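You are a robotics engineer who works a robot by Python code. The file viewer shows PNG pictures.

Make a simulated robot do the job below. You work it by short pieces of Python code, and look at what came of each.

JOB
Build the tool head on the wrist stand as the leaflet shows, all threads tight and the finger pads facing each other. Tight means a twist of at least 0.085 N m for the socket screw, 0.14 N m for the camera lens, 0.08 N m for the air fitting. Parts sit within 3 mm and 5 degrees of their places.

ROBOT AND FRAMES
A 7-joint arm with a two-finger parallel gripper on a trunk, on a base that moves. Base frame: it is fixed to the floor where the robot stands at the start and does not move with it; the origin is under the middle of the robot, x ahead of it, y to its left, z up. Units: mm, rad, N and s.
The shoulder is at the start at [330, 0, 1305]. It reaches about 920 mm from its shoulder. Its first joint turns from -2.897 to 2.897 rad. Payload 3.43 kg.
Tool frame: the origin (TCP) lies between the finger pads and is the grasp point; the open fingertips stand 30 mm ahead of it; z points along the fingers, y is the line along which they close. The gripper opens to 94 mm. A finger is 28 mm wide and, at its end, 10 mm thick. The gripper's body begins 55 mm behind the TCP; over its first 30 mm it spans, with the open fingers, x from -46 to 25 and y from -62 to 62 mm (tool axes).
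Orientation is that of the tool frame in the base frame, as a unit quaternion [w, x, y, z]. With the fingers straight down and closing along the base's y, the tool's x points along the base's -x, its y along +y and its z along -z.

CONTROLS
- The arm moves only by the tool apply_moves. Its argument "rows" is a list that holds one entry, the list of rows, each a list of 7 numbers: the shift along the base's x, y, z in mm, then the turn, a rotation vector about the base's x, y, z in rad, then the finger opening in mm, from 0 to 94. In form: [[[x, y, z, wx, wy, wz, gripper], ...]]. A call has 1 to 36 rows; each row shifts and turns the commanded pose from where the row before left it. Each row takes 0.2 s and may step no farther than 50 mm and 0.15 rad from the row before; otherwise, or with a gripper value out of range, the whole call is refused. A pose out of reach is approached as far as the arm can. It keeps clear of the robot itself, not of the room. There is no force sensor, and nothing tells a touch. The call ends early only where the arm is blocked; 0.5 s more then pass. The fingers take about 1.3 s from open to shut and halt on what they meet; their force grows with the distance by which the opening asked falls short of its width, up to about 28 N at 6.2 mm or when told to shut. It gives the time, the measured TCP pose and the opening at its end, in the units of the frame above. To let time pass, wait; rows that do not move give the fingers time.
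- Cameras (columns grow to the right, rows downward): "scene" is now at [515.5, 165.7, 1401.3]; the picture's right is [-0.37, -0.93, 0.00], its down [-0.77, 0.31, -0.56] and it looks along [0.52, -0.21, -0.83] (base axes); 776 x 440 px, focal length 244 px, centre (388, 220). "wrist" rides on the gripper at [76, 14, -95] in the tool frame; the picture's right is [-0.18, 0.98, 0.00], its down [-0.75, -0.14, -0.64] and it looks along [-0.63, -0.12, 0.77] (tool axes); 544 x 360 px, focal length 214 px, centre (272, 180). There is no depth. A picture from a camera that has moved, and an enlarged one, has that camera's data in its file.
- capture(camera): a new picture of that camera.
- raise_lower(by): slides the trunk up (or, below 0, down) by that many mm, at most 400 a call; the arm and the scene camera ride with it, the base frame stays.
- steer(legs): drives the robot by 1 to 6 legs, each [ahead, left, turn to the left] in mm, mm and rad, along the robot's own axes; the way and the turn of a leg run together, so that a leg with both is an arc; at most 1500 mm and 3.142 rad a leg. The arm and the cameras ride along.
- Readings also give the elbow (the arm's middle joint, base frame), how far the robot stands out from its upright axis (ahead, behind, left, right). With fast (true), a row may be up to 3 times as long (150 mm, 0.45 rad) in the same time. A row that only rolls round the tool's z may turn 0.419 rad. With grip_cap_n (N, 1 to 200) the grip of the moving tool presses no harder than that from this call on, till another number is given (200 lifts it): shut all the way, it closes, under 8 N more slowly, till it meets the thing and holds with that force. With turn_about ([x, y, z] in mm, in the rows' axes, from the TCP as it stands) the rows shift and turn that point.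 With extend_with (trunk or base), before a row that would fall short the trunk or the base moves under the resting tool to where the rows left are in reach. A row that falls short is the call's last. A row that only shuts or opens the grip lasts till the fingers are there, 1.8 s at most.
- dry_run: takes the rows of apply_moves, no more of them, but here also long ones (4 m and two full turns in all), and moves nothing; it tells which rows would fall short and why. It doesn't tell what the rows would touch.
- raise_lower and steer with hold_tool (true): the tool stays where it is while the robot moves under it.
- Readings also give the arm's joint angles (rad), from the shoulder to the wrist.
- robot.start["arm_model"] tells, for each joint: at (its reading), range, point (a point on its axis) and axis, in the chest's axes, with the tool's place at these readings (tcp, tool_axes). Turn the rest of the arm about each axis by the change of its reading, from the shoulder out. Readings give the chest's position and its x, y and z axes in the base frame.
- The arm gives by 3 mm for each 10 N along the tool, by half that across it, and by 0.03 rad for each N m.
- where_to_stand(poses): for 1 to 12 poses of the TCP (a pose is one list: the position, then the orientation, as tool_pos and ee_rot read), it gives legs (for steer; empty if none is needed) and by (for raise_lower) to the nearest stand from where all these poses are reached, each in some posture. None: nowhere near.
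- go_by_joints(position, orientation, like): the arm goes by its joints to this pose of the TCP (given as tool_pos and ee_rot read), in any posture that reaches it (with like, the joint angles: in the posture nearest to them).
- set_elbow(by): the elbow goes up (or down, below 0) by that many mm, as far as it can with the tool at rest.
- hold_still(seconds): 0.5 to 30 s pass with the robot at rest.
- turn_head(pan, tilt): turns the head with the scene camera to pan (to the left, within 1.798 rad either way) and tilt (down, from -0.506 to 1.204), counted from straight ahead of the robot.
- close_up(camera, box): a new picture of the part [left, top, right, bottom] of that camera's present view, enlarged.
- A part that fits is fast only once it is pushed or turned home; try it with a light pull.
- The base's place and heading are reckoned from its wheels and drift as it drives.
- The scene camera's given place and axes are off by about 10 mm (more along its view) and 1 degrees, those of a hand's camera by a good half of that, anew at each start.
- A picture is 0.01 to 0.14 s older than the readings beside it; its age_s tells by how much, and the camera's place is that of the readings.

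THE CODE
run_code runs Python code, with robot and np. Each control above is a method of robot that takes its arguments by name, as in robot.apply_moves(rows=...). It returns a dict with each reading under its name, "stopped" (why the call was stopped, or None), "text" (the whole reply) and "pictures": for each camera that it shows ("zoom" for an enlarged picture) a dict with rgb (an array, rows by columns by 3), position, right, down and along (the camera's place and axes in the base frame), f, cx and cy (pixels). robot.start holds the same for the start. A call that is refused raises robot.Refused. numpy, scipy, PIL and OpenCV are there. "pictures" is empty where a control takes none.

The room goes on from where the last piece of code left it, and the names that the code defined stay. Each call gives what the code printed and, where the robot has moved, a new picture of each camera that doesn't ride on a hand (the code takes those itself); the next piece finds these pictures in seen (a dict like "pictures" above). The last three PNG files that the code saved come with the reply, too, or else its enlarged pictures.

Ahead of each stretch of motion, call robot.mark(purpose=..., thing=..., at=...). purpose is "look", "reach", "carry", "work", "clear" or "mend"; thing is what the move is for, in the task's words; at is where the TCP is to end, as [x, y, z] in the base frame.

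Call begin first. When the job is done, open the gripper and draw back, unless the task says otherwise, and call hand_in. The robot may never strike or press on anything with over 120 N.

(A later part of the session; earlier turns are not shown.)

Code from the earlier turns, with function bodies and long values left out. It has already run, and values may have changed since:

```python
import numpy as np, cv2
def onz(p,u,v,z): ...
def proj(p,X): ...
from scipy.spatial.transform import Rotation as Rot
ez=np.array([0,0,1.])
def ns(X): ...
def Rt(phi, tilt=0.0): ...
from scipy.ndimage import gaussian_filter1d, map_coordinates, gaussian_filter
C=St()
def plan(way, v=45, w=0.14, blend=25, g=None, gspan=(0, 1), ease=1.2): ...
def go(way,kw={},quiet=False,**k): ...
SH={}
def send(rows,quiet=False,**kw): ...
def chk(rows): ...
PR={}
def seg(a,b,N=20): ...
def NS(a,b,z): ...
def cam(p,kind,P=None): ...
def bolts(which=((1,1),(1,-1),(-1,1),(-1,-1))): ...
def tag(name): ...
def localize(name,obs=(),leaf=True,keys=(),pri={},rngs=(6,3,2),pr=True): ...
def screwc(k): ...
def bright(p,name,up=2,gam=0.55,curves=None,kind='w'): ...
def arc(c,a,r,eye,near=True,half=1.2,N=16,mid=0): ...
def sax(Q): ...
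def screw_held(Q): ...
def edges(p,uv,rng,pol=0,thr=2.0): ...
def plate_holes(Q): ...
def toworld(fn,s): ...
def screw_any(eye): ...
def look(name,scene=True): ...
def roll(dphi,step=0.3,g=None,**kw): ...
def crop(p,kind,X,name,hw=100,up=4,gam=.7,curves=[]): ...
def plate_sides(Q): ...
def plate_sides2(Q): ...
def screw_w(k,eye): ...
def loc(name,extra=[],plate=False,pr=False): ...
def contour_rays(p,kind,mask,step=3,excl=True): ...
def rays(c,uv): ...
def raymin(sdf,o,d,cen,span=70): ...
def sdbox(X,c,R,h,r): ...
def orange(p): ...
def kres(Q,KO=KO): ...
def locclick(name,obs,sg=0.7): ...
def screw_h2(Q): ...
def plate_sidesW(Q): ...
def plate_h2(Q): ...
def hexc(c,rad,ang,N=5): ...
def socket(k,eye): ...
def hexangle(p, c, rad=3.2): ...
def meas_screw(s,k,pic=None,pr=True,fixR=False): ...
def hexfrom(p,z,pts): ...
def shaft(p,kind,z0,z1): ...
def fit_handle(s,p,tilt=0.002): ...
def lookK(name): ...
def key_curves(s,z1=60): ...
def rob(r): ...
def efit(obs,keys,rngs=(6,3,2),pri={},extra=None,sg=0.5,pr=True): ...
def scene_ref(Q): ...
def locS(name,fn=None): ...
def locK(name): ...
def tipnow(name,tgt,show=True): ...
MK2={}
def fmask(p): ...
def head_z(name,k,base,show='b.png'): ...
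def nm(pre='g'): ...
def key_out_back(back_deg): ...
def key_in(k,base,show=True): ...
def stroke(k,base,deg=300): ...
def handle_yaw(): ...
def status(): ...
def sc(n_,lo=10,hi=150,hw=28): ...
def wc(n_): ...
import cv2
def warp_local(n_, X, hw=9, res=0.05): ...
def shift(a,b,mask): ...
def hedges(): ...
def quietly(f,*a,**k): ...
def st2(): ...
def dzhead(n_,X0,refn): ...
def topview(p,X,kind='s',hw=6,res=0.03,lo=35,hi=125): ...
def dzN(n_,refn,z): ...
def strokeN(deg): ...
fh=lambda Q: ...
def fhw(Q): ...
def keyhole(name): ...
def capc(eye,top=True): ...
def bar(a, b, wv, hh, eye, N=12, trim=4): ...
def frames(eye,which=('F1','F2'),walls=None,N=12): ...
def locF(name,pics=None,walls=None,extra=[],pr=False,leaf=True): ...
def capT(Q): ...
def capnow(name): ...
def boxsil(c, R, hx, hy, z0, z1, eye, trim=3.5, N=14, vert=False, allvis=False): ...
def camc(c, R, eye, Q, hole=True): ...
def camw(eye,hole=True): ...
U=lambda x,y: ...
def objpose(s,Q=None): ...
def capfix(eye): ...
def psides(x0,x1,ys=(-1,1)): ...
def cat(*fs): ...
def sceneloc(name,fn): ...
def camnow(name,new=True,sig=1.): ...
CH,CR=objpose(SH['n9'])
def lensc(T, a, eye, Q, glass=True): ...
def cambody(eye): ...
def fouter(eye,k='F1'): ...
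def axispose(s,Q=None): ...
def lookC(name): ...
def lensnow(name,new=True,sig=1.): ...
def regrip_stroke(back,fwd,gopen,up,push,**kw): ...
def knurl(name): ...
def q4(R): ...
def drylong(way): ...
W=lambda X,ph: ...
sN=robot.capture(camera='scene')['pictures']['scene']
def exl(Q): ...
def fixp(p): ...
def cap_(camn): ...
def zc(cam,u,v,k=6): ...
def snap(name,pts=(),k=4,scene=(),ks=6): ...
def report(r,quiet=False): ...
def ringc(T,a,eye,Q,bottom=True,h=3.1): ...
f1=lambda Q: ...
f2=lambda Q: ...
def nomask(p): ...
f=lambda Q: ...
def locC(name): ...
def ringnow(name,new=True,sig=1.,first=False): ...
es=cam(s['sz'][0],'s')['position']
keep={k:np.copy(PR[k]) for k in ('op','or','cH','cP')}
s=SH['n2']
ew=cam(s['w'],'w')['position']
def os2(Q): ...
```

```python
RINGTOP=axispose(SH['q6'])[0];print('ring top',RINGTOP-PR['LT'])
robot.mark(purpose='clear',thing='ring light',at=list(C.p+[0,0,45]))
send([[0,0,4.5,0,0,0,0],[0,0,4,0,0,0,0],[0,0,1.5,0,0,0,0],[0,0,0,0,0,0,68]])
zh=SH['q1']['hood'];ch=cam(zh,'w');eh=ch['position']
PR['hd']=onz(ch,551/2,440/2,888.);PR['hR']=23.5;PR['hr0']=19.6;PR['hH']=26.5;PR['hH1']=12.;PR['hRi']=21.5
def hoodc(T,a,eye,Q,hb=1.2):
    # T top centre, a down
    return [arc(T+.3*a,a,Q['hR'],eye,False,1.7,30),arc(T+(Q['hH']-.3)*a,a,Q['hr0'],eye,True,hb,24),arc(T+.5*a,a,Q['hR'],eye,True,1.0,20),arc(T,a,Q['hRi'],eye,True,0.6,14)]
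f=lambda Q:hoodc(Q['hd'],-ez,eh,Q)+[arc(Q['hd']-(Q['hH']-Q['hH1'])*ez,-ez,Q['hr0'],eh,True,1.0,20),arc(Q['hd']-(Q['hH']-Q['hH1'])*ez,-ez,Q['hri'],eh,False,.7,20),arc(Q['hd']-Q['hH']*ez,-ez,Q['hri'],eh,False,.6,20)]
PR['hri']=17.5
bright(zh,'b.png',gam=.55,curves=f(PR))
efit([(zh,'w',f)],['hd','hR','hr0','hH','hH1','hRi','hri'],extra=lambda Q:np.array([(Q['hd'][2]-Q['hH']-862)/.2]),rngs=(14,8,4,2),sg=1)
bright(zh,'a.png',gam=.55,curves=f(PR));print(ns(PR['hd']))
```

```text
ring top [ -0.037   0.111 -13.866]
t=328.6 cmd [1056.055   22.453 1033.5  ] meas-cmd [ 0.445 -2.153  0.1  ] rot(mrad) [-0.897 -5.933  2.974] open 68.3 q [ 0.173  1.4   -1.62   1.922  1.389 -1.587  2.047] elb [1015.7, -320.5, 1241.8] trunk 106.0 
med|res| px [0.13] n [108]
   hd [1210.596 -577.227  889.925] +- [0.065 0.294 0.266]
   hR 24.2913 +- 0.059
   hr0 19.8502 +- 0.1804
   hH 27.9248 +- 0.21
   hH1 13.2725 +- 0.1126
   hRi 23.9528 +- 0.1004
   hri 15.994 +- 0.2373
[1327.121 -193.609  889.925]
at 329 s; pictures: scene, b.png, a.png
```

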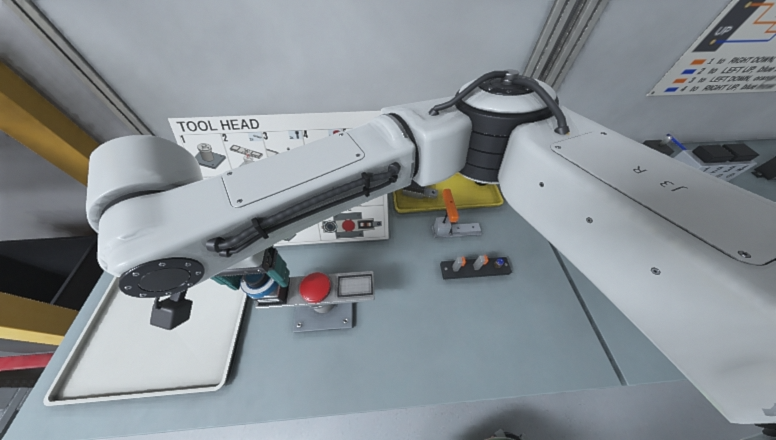

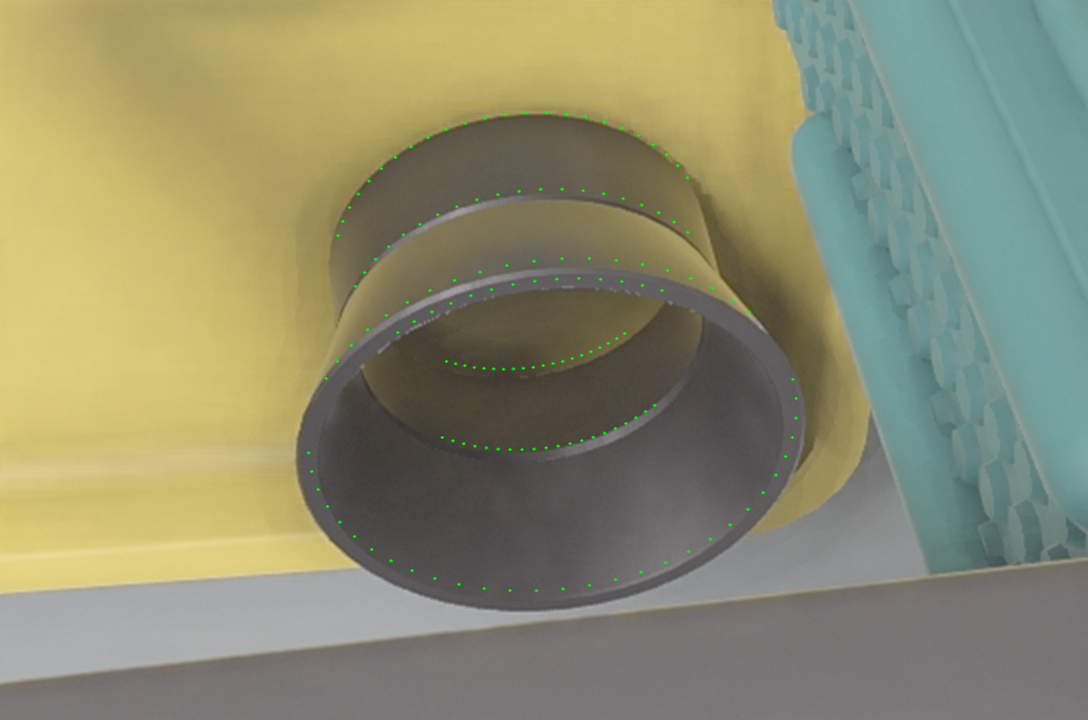

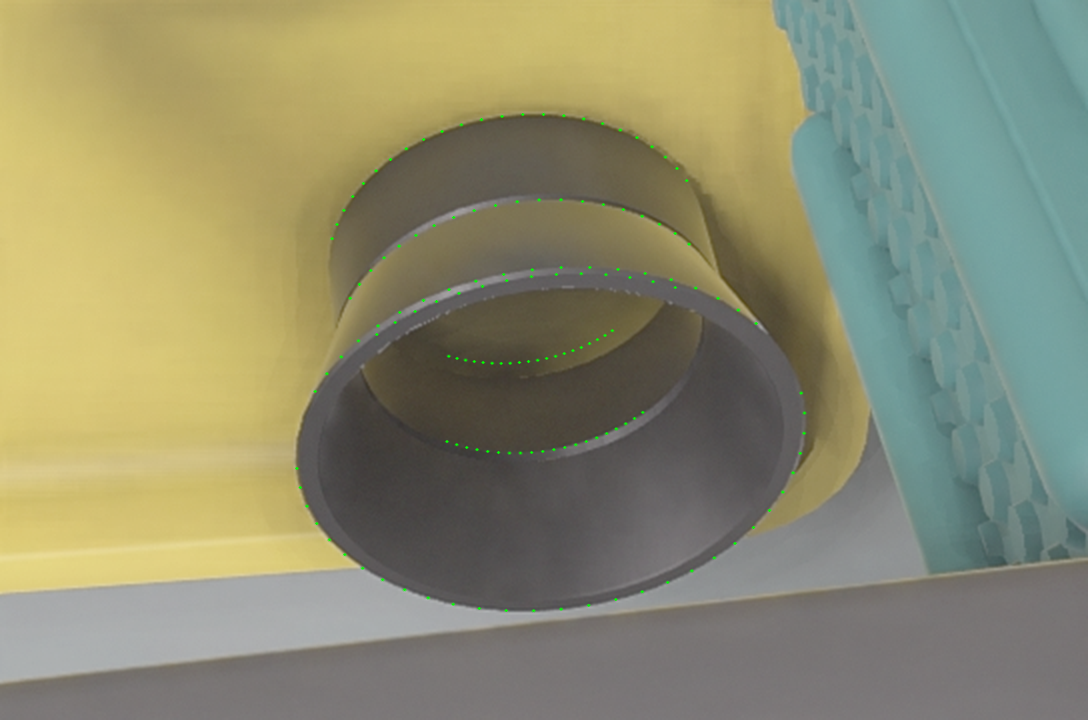

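```python
c=cam(cap_('scene'),'s');print([np.round(ns(onz(cam(sN,'s'),u,v,858))) for u,v in ((178,172),(440,160),(508,160),(520,160))])
HD=PR['hd'].copy()
way=[(C.p+[0,0,48],Rt(0)),(NS(1090,110,1075),Rt(0)),(NS(1290,-130,1045),Rt(0)),(np.r_[HD[:2],990],Rt(0)),(np.r_[HD[:2],942],Rt(0))]
rows=plan(way,v=47,blend=20,g=66);print(len(rows),chk(rows));print(np.round(np.cumsum(np.array(rows)[:,:3],0)[:3],1))
```

```text
[array([1462.,  759.,  858.]), array([1457.,  -98.,  858.]), array([1441., -329.,  858.]), array([1438., -370.,  858.])]
17 every row is in reach
[[  0.   -0.   19.5]
 [  1.4 -18.5  47.4]
 [  4.8 -65.1  46.2]]
at 329 s; pictures: scene
```

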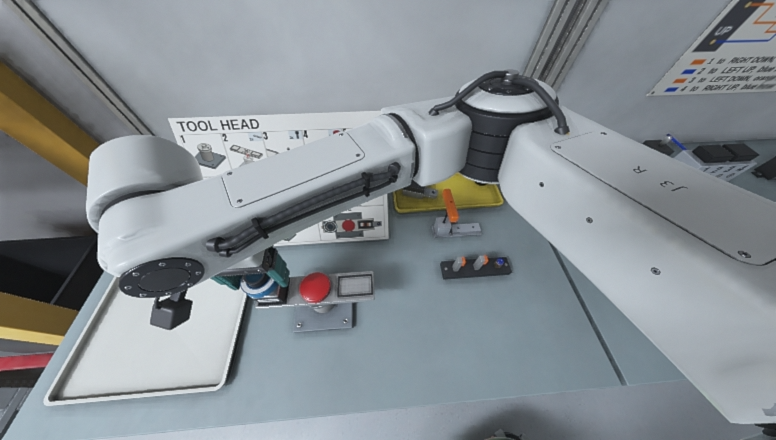

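```python
robot.mark(purpose='reach',thing='lens hood',at=[HD[0],HD[1],910]);send(rows)
s=snap('r1',pts=[HD-10*ez],k=2.8);tag('r1');t,R=localize('r1');ew=cam(s['w'],'w')['position']
def hoodc(T,a,eye,Q,hb=1.0):
    return [arc(T+.3*a,a,Q['hR'],eye,False,1.9,36),arc(T+(Q['hH']-.3)*a,a,Q['hr0'],eye,True,hb,24),arc(T+.5*a,a,Q['hR'],eye,True,1.0,20)]
f=lambda Q:hoodc(Q['hd'],-ez,ew,Q)
efit([(s['z'][0],'w',f),(zh,'w',lambda Q:hoodc(Q['hd'],-ez,eh,Q))][:1],['hd'],pri={'hd':(HD,np.array([3,3,1.5]))},rngs=(12,5,2),sg=1);print('hood-hand',PR['hd']-t)
bright(s['z'][0],'a.png',gam=.6,curves=f(PR))
s['body']=zc('scene',*proj(cam(s['s'],'s'),np.array([1228,-375,890.])),6);bright(s['body'],'b.png',gam=.6,kind='s')
s['asm']=zc('scene',*proj(cam(s['s'],'s'),CH),6);bright(s['asm'],'c.png',gam=.7,kind='s')
```

```text
t=332.9 cmd [1210.596 -577.227  942.   ] meas-cmd [ 0.804 -3.473 -0.1  ] rot(mrad) [-3.473 -9.591  6.931] open 66.4 q [ 1.007  1.323 -1.689  1.271  1.36  -1.381  0.592] elb [872.5, -579.0, 1215.0] trunk 106.0 
leaf pts 0 d [0. 0. 0. 0. 0. 0.] hand [1211.069 -580.462  941.934] hand-cmd [ 0.473 -3.235 -0.066] rot [-6.558 -9.465  8.038]
med|res| px [0.13] n [79]
   hd [1213.087 -577.391  889.479] +- [0.091 0.062 0.216]
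hood-hand [  2.018   3.071 -52.455]
at 333 s; pictures: scene, a.png, b.png, c.png
```

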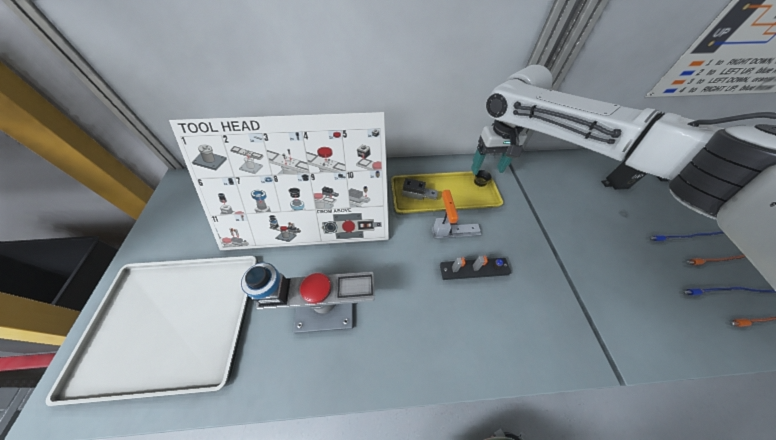

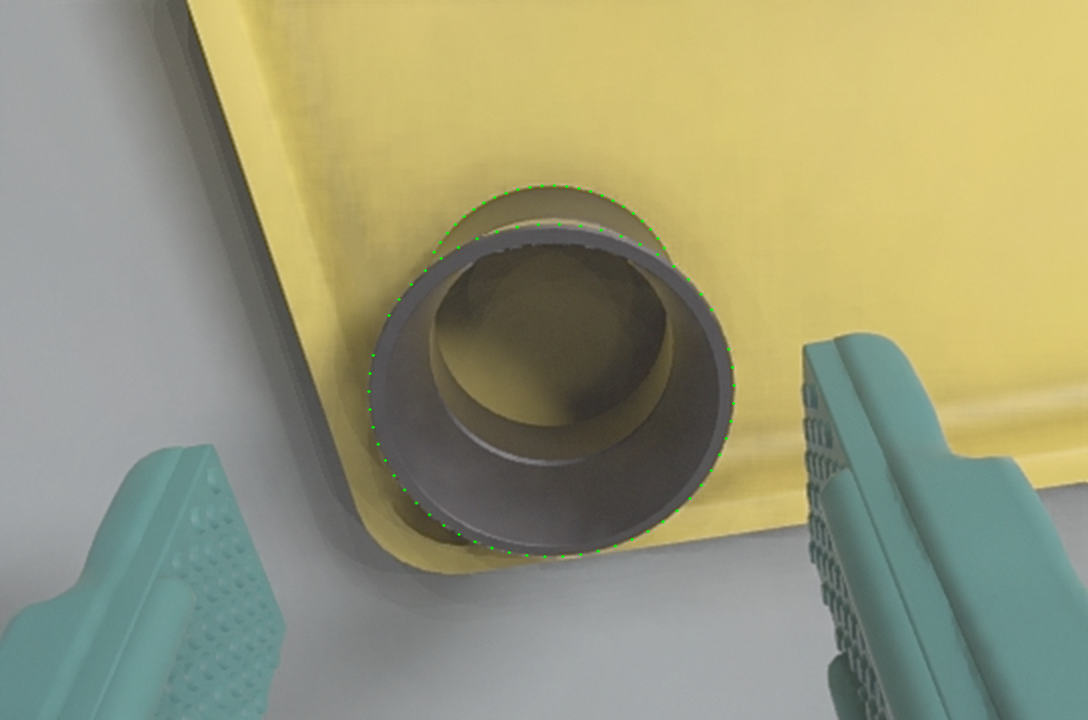

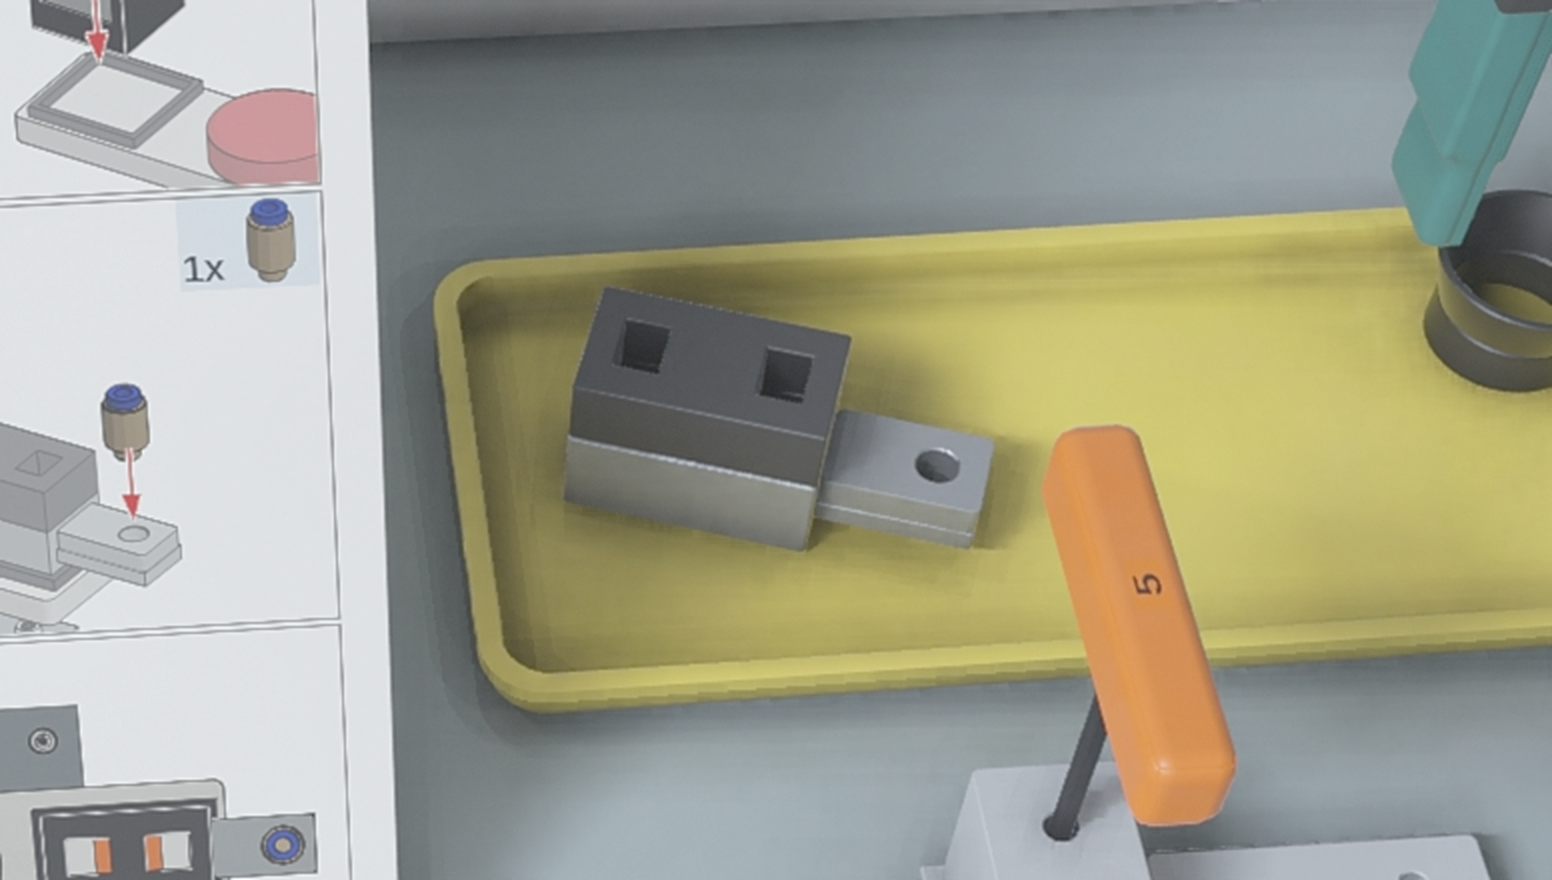

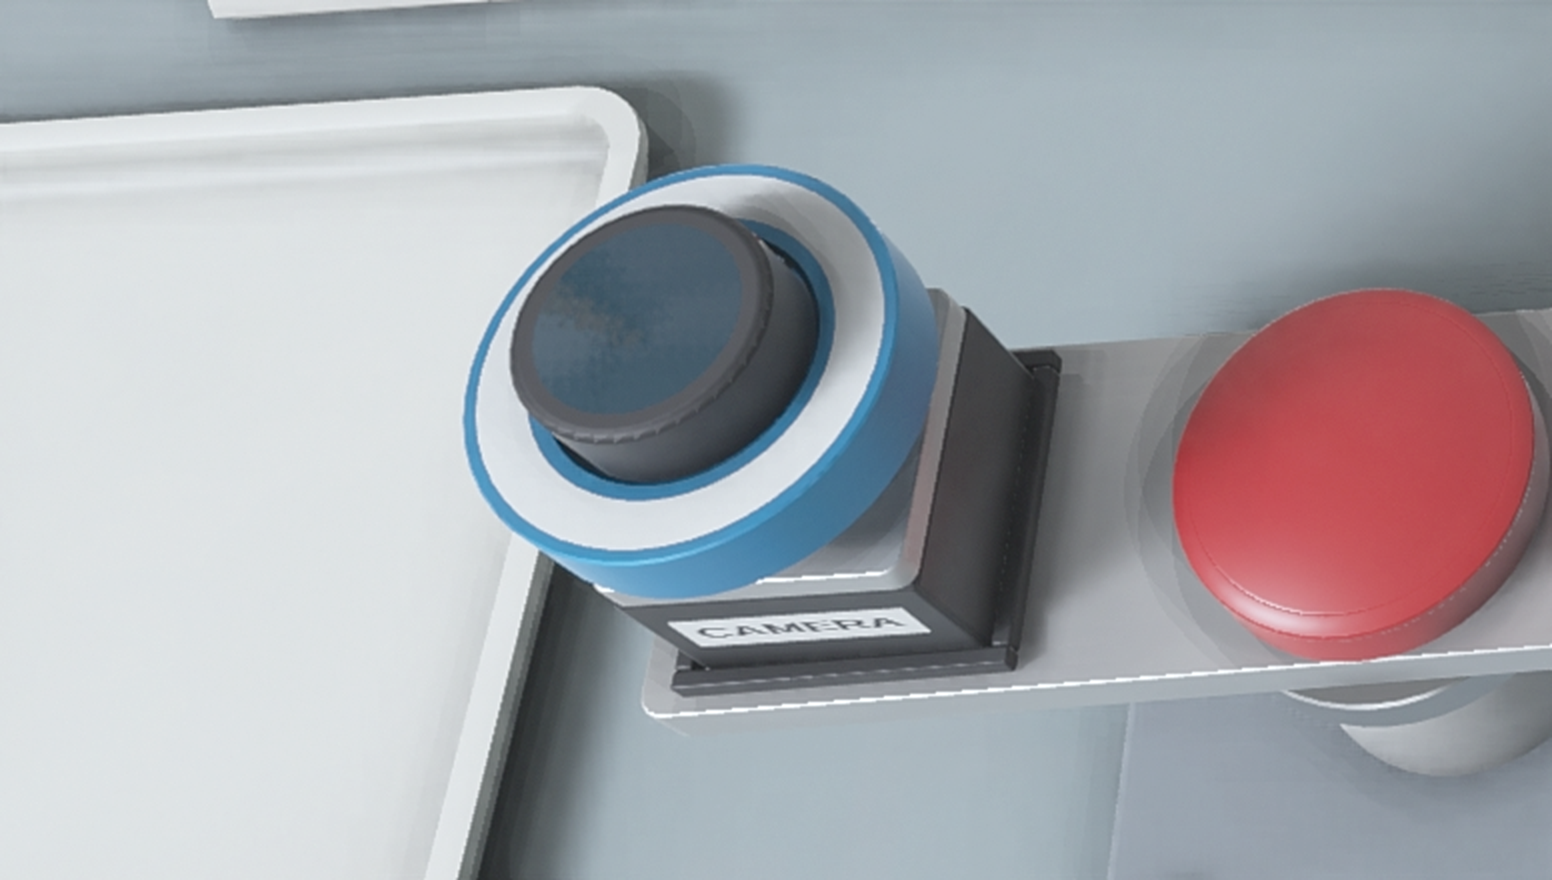

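```python
d=PR['hd']-t;go([(C.p+[d[0],d[1],d[2]+19.5],Rot.from_rotvec([.004,.004,0]).as_matrix()@C.R)],v=17,g=59);send([[0,0,0,0,0,0,0]])
s=snap('r2',pts=[(268,135)],k=2.4);bright(s['z'][0],'c.png',gam=.6)
if 45<C.r['opening']<50:
    robot.mark(purpose='carry',thing='lens hood onto the lens',at=[PR['LT'][0],PR['LT'][1],1066])
    way=[(C.p+[0,0,60],C.R),(NS(1290,-135,1060),Rt(0)),(NS(1090,110,1098),Rt(0)),(np.r_[PR['LT'][:2]+NS(0,-15,0)[:2],1100],Rt(0)),(np.r_[PR['LT'][:2]+[-.8,.8],1087],Rt(0))]
    rows=plan(way,v=47,blend=22);print(len(rows),chk(rows));send(rows)
    s=lookC('r3');s['sz'].append(zc('scene',*proj(cam(s['s'],'s'),PR['LT']),6));bright(s['z'][0],'a.png',gam=.6);bright(s['sz'][1],'b.png',gam=.6,kind='s')
```

```text
t=333.9 cmd [1212.614 -574.156  909.045] meas-cmd [ 0.286 -2.044 -2.145] rot(mrad) [-3.986 -4.014  6.931] open 59.2 q [ 0.97   1.271 -1.7    1.196  1.332 -1.344  0.565] elb [880.2, -564.4, 1194.1] trunk 106.0 
t=335.7 cmd [1212.614 -574.156  909.045] meas-cmd [ 0.386 -2.344 -0.545] rot(mrad) [ 1.355 -8.872  8.89 ] open 46.7 q [ 0.974  1.269 -1.696  1.197  1.333 -1.342  0.56 ] elb [879.8, -567.1, 1195.1] trunk 106.0 
17 every row is in reach
t=339.9 cmd [1055.151   22.73  1087.   ] meas-cmd [-0.251  0.27  -0.1  ] rot(mrad) [ 1.081 -6.233  6.931] open 46.7 q [ 0.171  1.478 -1.552  1.943  1.485 -1.623  2.061] elb [1020.7, -318.5, 1278.0] trunk 106.0
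at 340 s; pictures: scene, c.png, a.png, b.png
```

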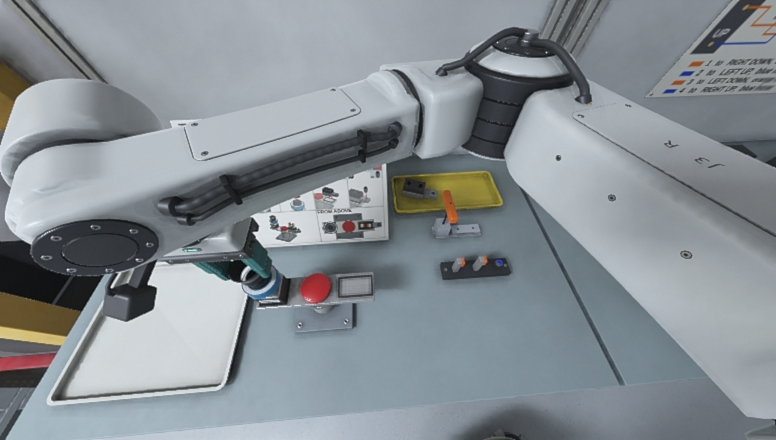

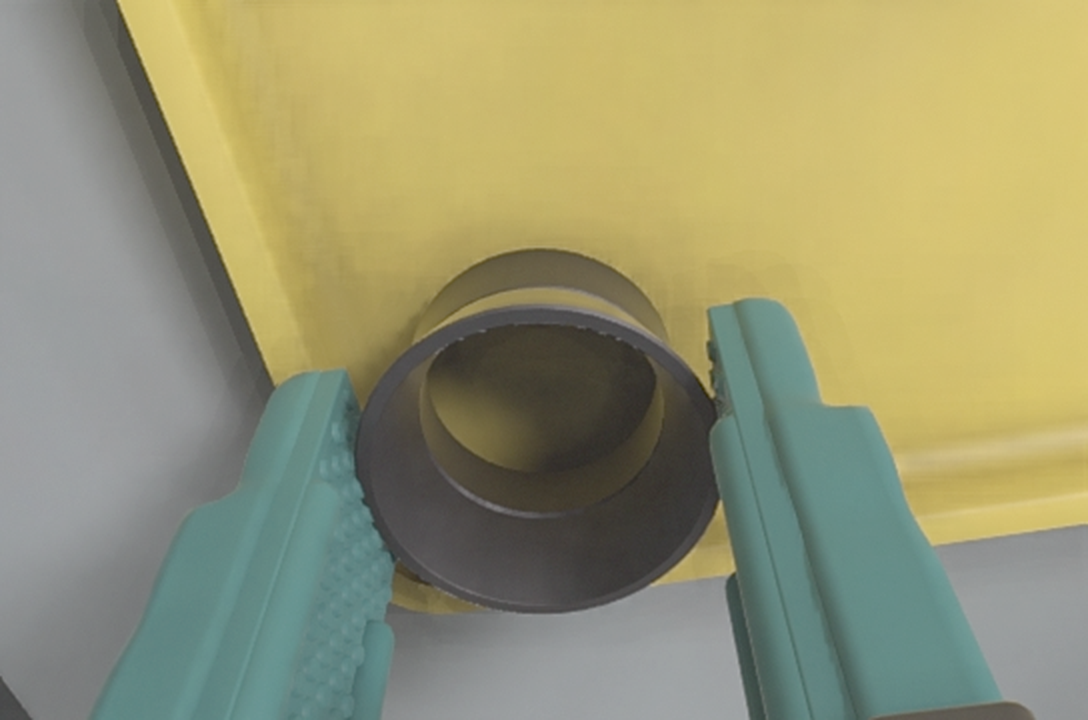

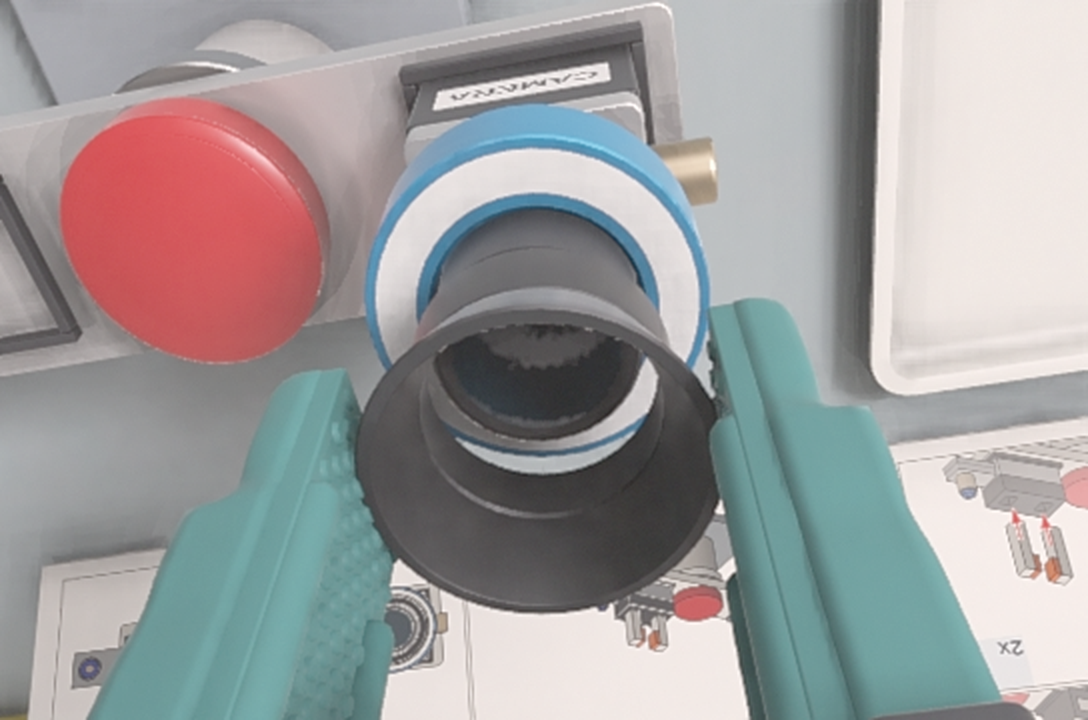

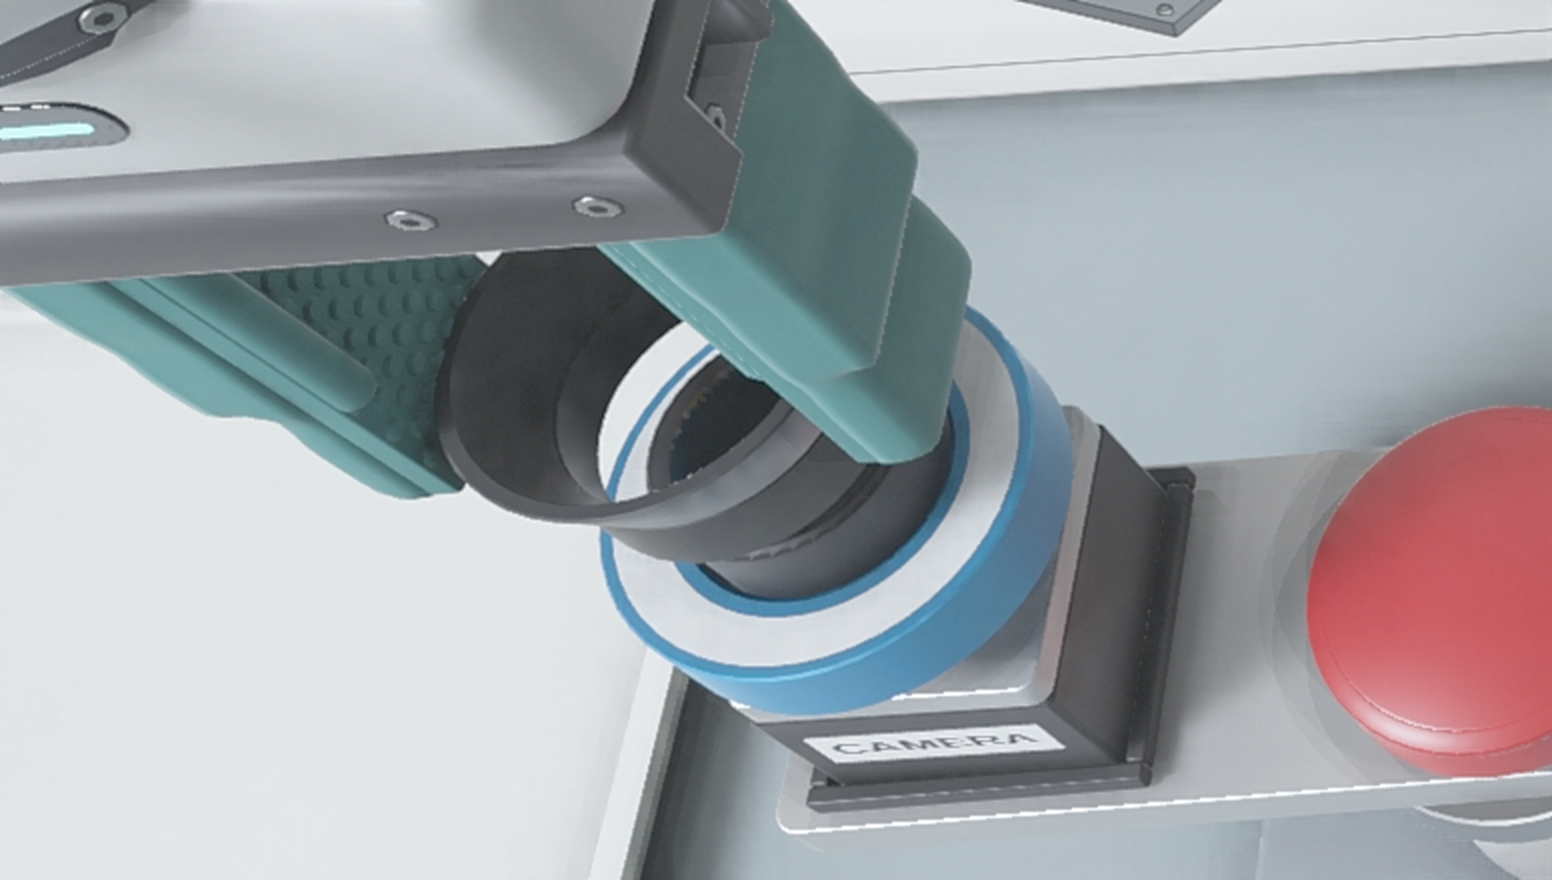

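```python
RT=PR['LT']-13.87*ez
def ringfix(eye,h=1.3,mid=0): return lambda Q:[arc(RT,-ez,Q['rw2'],eye,True,h,30,mid=mid),arc(RT,-ez,Q['rw1'],eye,True,h*.75,24,mid=mid)]
def um(p):
    q=dict(p);q['rgb']=q['rgb'].copy();im=gaussian_filter(q['rgb'].astype(float),(1,1,0))+2;R_,G_,B_=im[...,0],im[...,1],im[...,2]
    m=((R_<0.74*G_)&(B_<1.08*G_)&(B_>0.8*G_)&(G_>25)).astype(np.uint8);m=cv2.morphologyEx(m,cv2.MORPH_OPEN,np.ones((7,7),np.uint8));MK2[id(q['rgb'])]=(q['rgb'],cv2.dilate(m,np.ones((5,5),np.uint8)));return q
PR['hri']=17.6
def hoodnow(name,new=True,sig=1.,first=False,ring=True):
    if new: s=lookC(name);s['sz'].append(zc('scene',*proj(cam(s['s'],'s'),PR['LT']),6))
    s=SH[name];ew=cam(s['w'],'w')['position'];es=cam(s['s'],'s')['position'];PR['d_'+name]=np.zeros(6);kk='ds_'+name;PR[kk]=np.zeros(6)
    for p in s['sz']: p['shot']=kk
    zw=um(s['z'][0]);zs=um(s['sz'][1])
    fw=cat(fouter(ew),ringfix(ew,1.0));t,R=quietly(localize,name,[(zw,'w',fw),(s['bolt'],'w',cat(bolts(),capfix(ew),frames(ew,which=('F2',))))],pr=False,rngs=(7,4,2))
    fs=cat(capfix(es),fouter(es),ringfix(es,.9,.3));efit([(zs,'s',fs)],[kk],pri={kk:(np.zeros(6),np.array([.3,.3,.3,1,1,1]))},rngs=(5,2),sg=1,pr=False)
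    def ow(Q,s=s,ew=ew,full=False):
        T,a=axispose(s,Q);L=[arc(T+.3*a,a,Q['hR'],ew,False,1.1,30),arc(T+.5*a,a,Q['hR'],ew,True,1.1,24)]
        if ring: L+=[arc(T+(Q['hH']-.2)*a,a,Q['hri'],ew,False,1.0,24)]
        if full: L+=[arc(T+(Q['hH']-.3)*a,a,Q['hr0'],ew,True,1.0,24)]
        return L
    def os_(Q):
        T,a=axispose(s,Q);L=[arc(T+.3*a,a,Q['hR'],es,True,.3,10,mid=1.75),arc(T+.5*a,a,Q['hR'],es,True,.6,16,mid=.75),arc(T+(Q['hH']-.3)*a,a,Q['hr0'],es,True,.25,8,mid=1.05)]
        if ring: L+=[arc(T+(Q['hH']-.2)*a,a,Q['hri'],es,False,.7,20,mid=-.3)]
        return L
    pri={'op':(PR['op'].copy(),sig*np.array([1.,.3,1.5])),'oa':(PR['oa'].copy(),sig*0.01)};obs=[(zw,'w',ow)]
    if first: s2=SH['r2'];e2=cam(s2['w'],'w')['position'];obs+=[(um(s2['z'][0]),'w',lambda Q:ow(Q,s2,e2,True))]
    efit(obs,['op','oa'],pri=pri,rngs=(8,4,2),sg=1,pr=False)
    efit(obs+[(zs,'s',os_)],['op','oa']+(['hR','hri','hH','hr0'] if first else []),pri=dict(pri,**({'hH':(27.9,.5)} if first else {})),rngs=(6,3,2),sg=1,pr=first)
    T,a=axispose(s);B=T+PR['hH']*a;print('op',PR['op'],PR['oa'],'hand-cmd',t-s['cp'],'hood bottom - lens top',B-PR['LT'],'axis',a[:2]*1000)
    bright(zw,'a.png',gam=.6,curves=ow(PR)+fw(PR));crop(zs,'s',PR['LT'],'b.png',hw=170,up=3,gam=.6,curves=os_(PR)+fs(PR));return B-PR['LT'],a
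PR['op']=np.array([0,0,18.5]);PR['oa']=np.zeros(2);er,a=hoodnow('r3',False,first=True)
```

```text
med|res| px [0.13, 0.14, 0.33] n [73, 88, 48]
   op [-0.619 -0.18  18.174] +- [0.137 0.052 0.181]
   oa [ 0.001 -0.003] +- [0.004 0.002]
   hR 24.0159 +- 0.0887
   hri 17.7104 +- 0.2031
   hH 27.6479 +- 0.3385
   hr0 19.7597 +- 0.1189
op [-0.619 -0.18  18.174] [ 0.001 -0.003] hand-cmd [-0.359  0.852 -1.395] hood bottom - lens top [-0.268  1.137  8.084] axis [ 6.963 -4.704]
at 340 s; pictures: a.png, b.png
```

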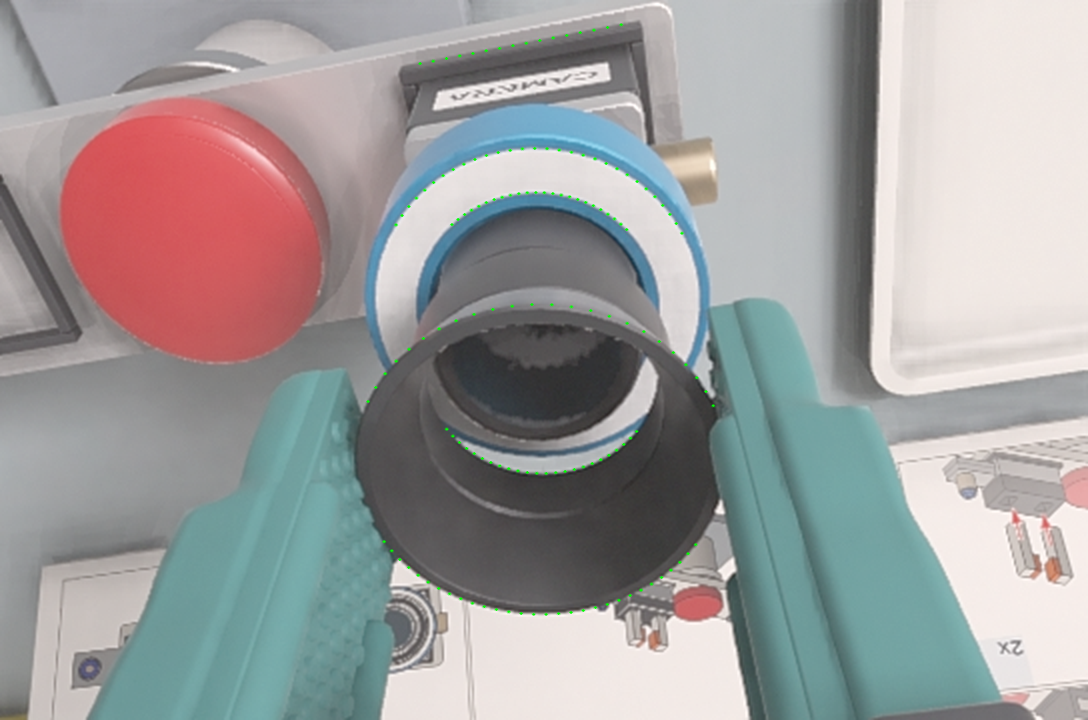

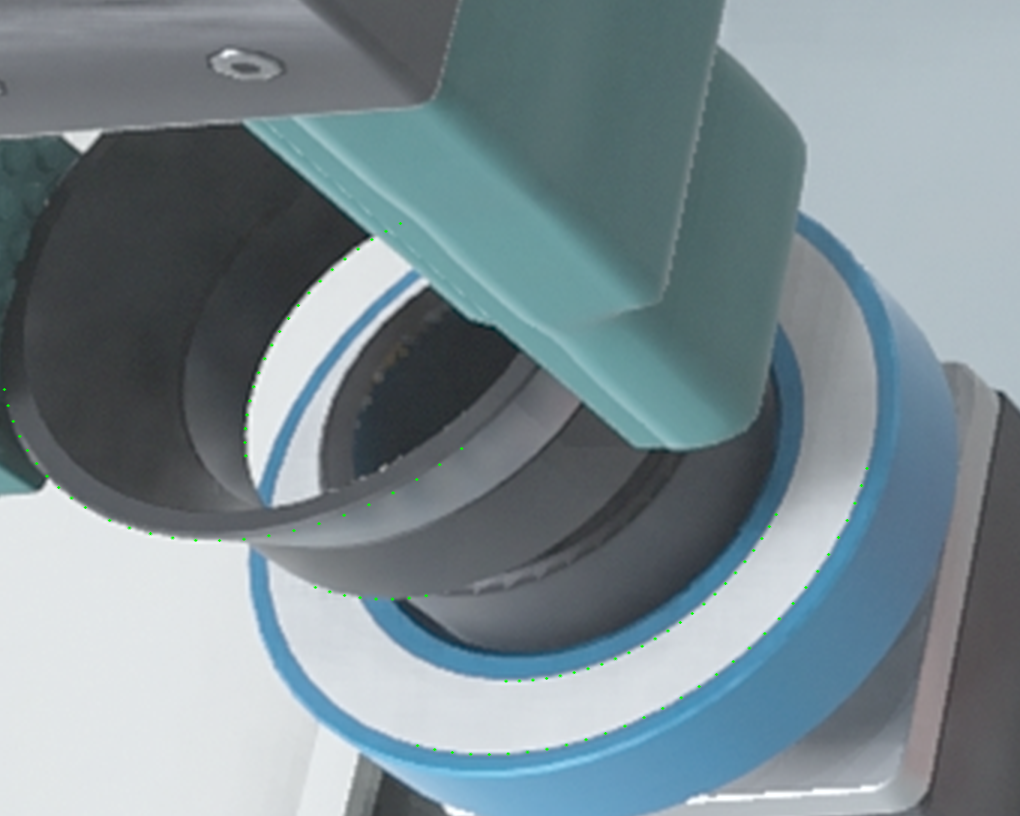

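```python
send([[0.17,-0.7,-2.3,0.002,0.003,0,0],[0.1,-0.45,-2.8,0,0,0,0],[0,0,-1.8,0,0,0,0]]);er,a=hoodnow('r4',sig=.3,ring=False)
```

```text
t=340.9 cmd [1055.421   21.58  1080.1  ] meas-cmd [ 0.679 -0.18  -0.5  ] rot(mrad) [-0.909 -9.24   6.923] open 46.7 q [ 0.176  1.468 -1.562  1.944  1.471 -1.618  2.058] elb [1018.3, -321.8, 1271.6] trunk 106.0 
op [-0.629 -0.168 18.131] [ 0.002 -0.003] hand-cmd [ 0.357 -0.305 -1.414] hood bottom - lens top [ 0.68  -1.172  1.203] axis [ 5.503 -4.743]
at 341 s; pictures: scene, a.png, b.png
```

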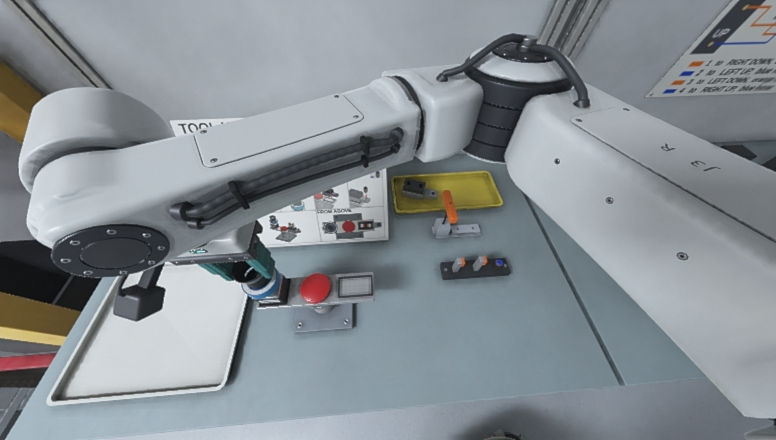

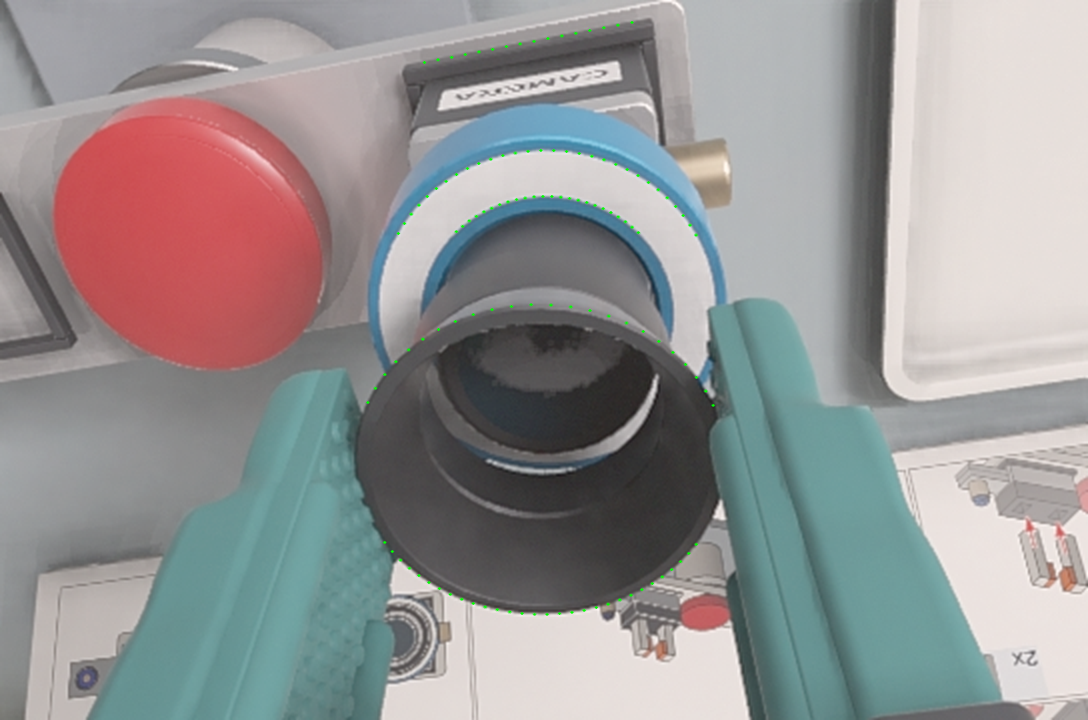

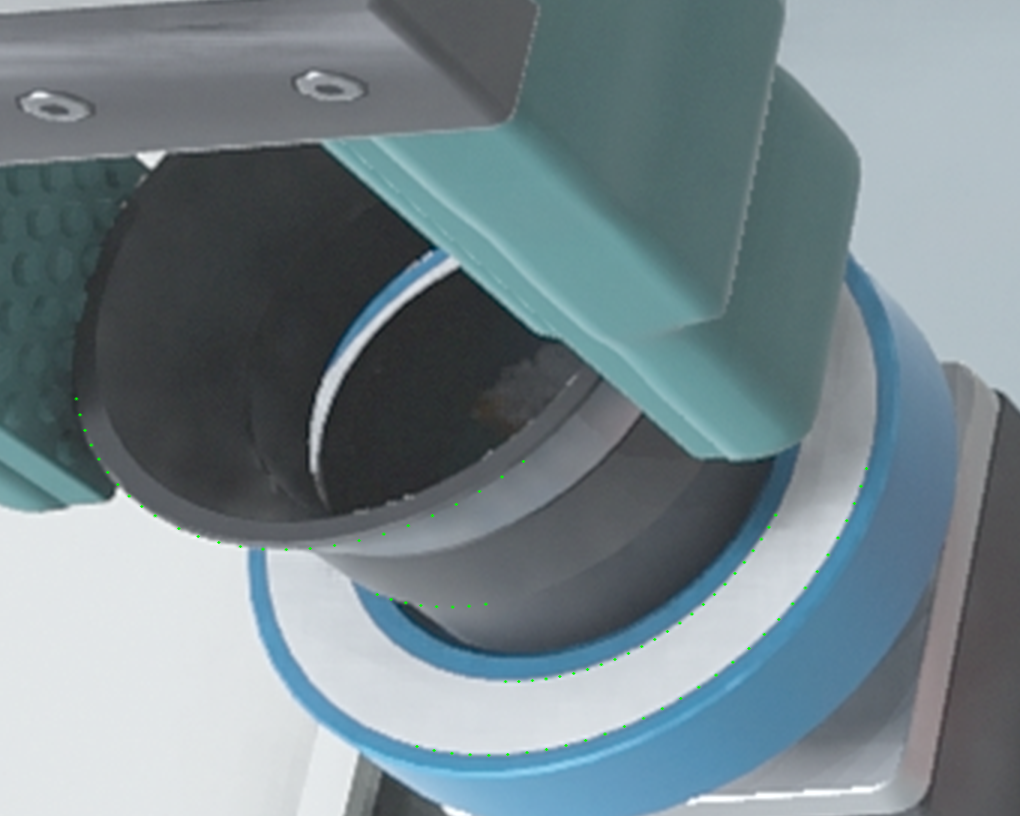

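```python
send([[-0.55,0.95,0,0,0,0,0],[0,0,-1.2,0,0,0,0],[0,0,-2,0,0,0,0],[0,0,-1.5,0,0,0,0]]);er,a=hoodnow('r5',sig=.5,ring=False)
```

```text
t=342.0 cmd [1054.871   22.53  1075.4  ] meas-cmd [ 0.329 -0.83   0.   ] rot(mrad) [ -3.186 -10.919   6.925] open 46.7 q [ 0.175  1.461 -1.567  1.943  1.464 -1.614  2.058] elb [1016.8, -320.7, 1269.4] trunk 106.0 
op [-0.671 -0.194 18.166] [ 0.003 -0.002] hand-cmd [ 0.317 -0.497 -0.454] hood bottom - lens top [ 0.085 -0.41  -2.572] axis [ 4.305 -3.468]
at 342 s; pictures: scene, a.png, b.png
```

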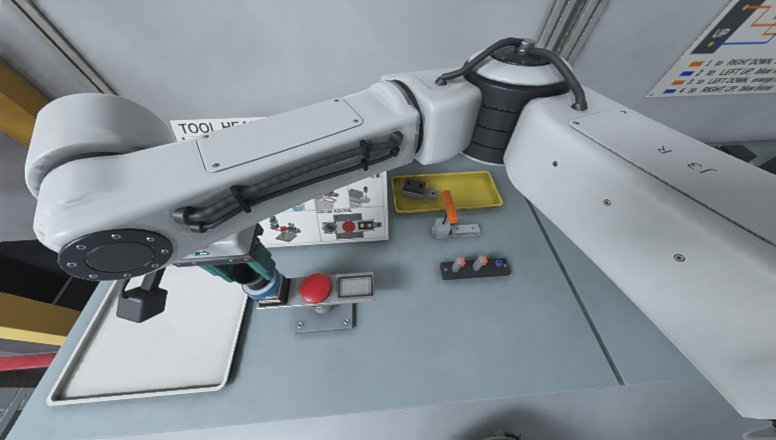

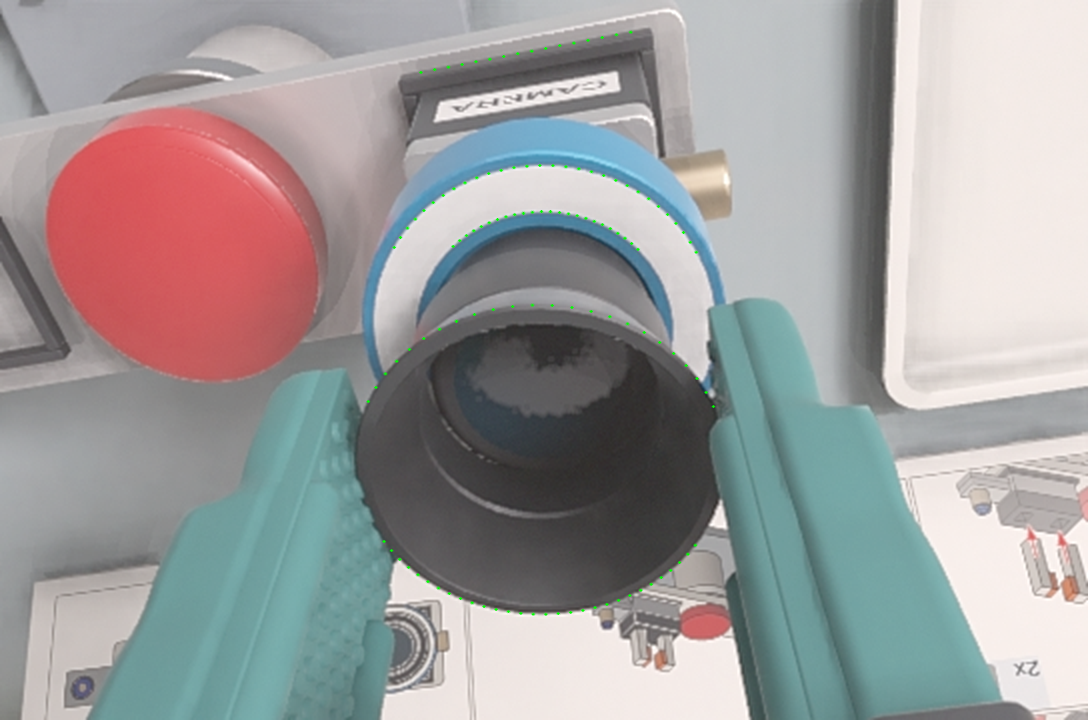

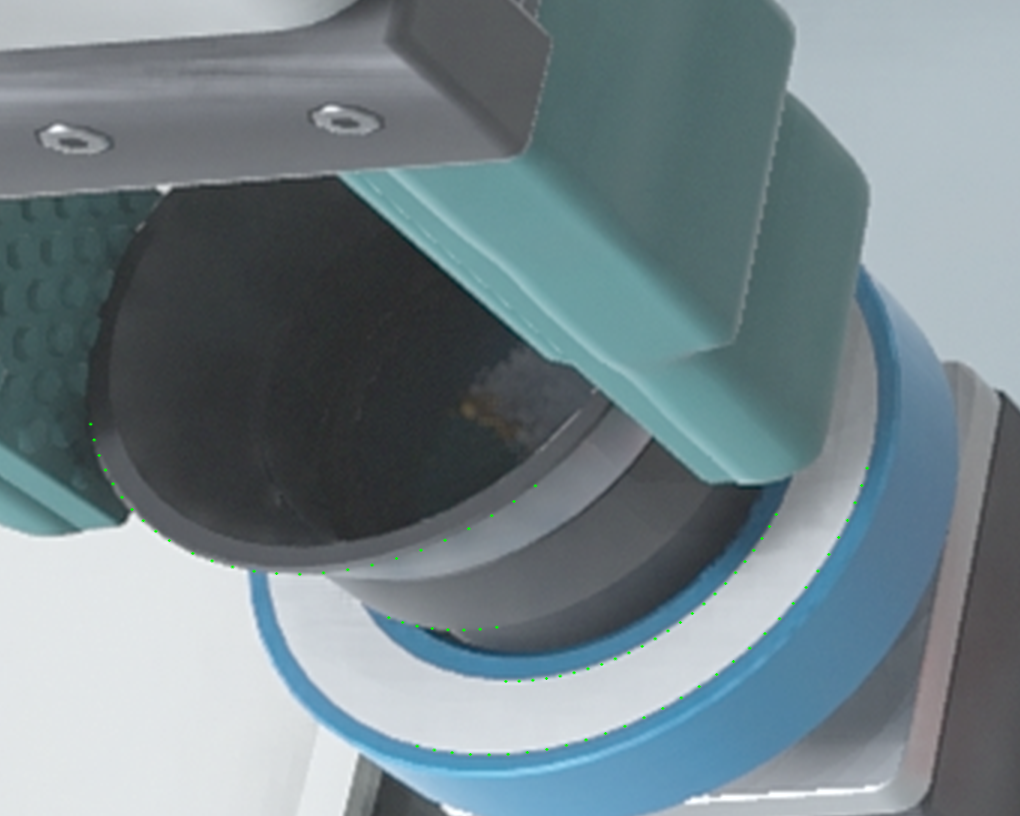

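```python
robot.mark(purpose='work',thing='push the lens hood home',at=[C.p[0],C.p[1],1064])
send([[0,0.3,-2,0,0,0,0],[0,0,-4,0,0,0,0],[0,0,-4,0,0,0,0],[0,0,-3,0,0,0,0]]);er,a=hoodnow('r6',sig=1.,ring=False)
```

```text
t=343.1 cmd [1054.871   22.83  1062.4  ] meas-cmd [ 0.229 -0.53   2.8  ] rot(mrad) [  0.77  -11.517   6.918] open 46.7 q [ 0.173  1.445 -1.585  1.939  1.438 -1.604  2.058] elb [1018.4, -321.8, 1264.9] trunk 106.0 
op [-0.337 -0.237 17.601] [0.017 0.004] hand-cmd [ 0.241 -0.451  2.013] hood bottom - lens top [ -0.552   0.364 -12.542] axis [-5.197  8.669]
at 343 s; pictures: scene, a.png, b.png
```

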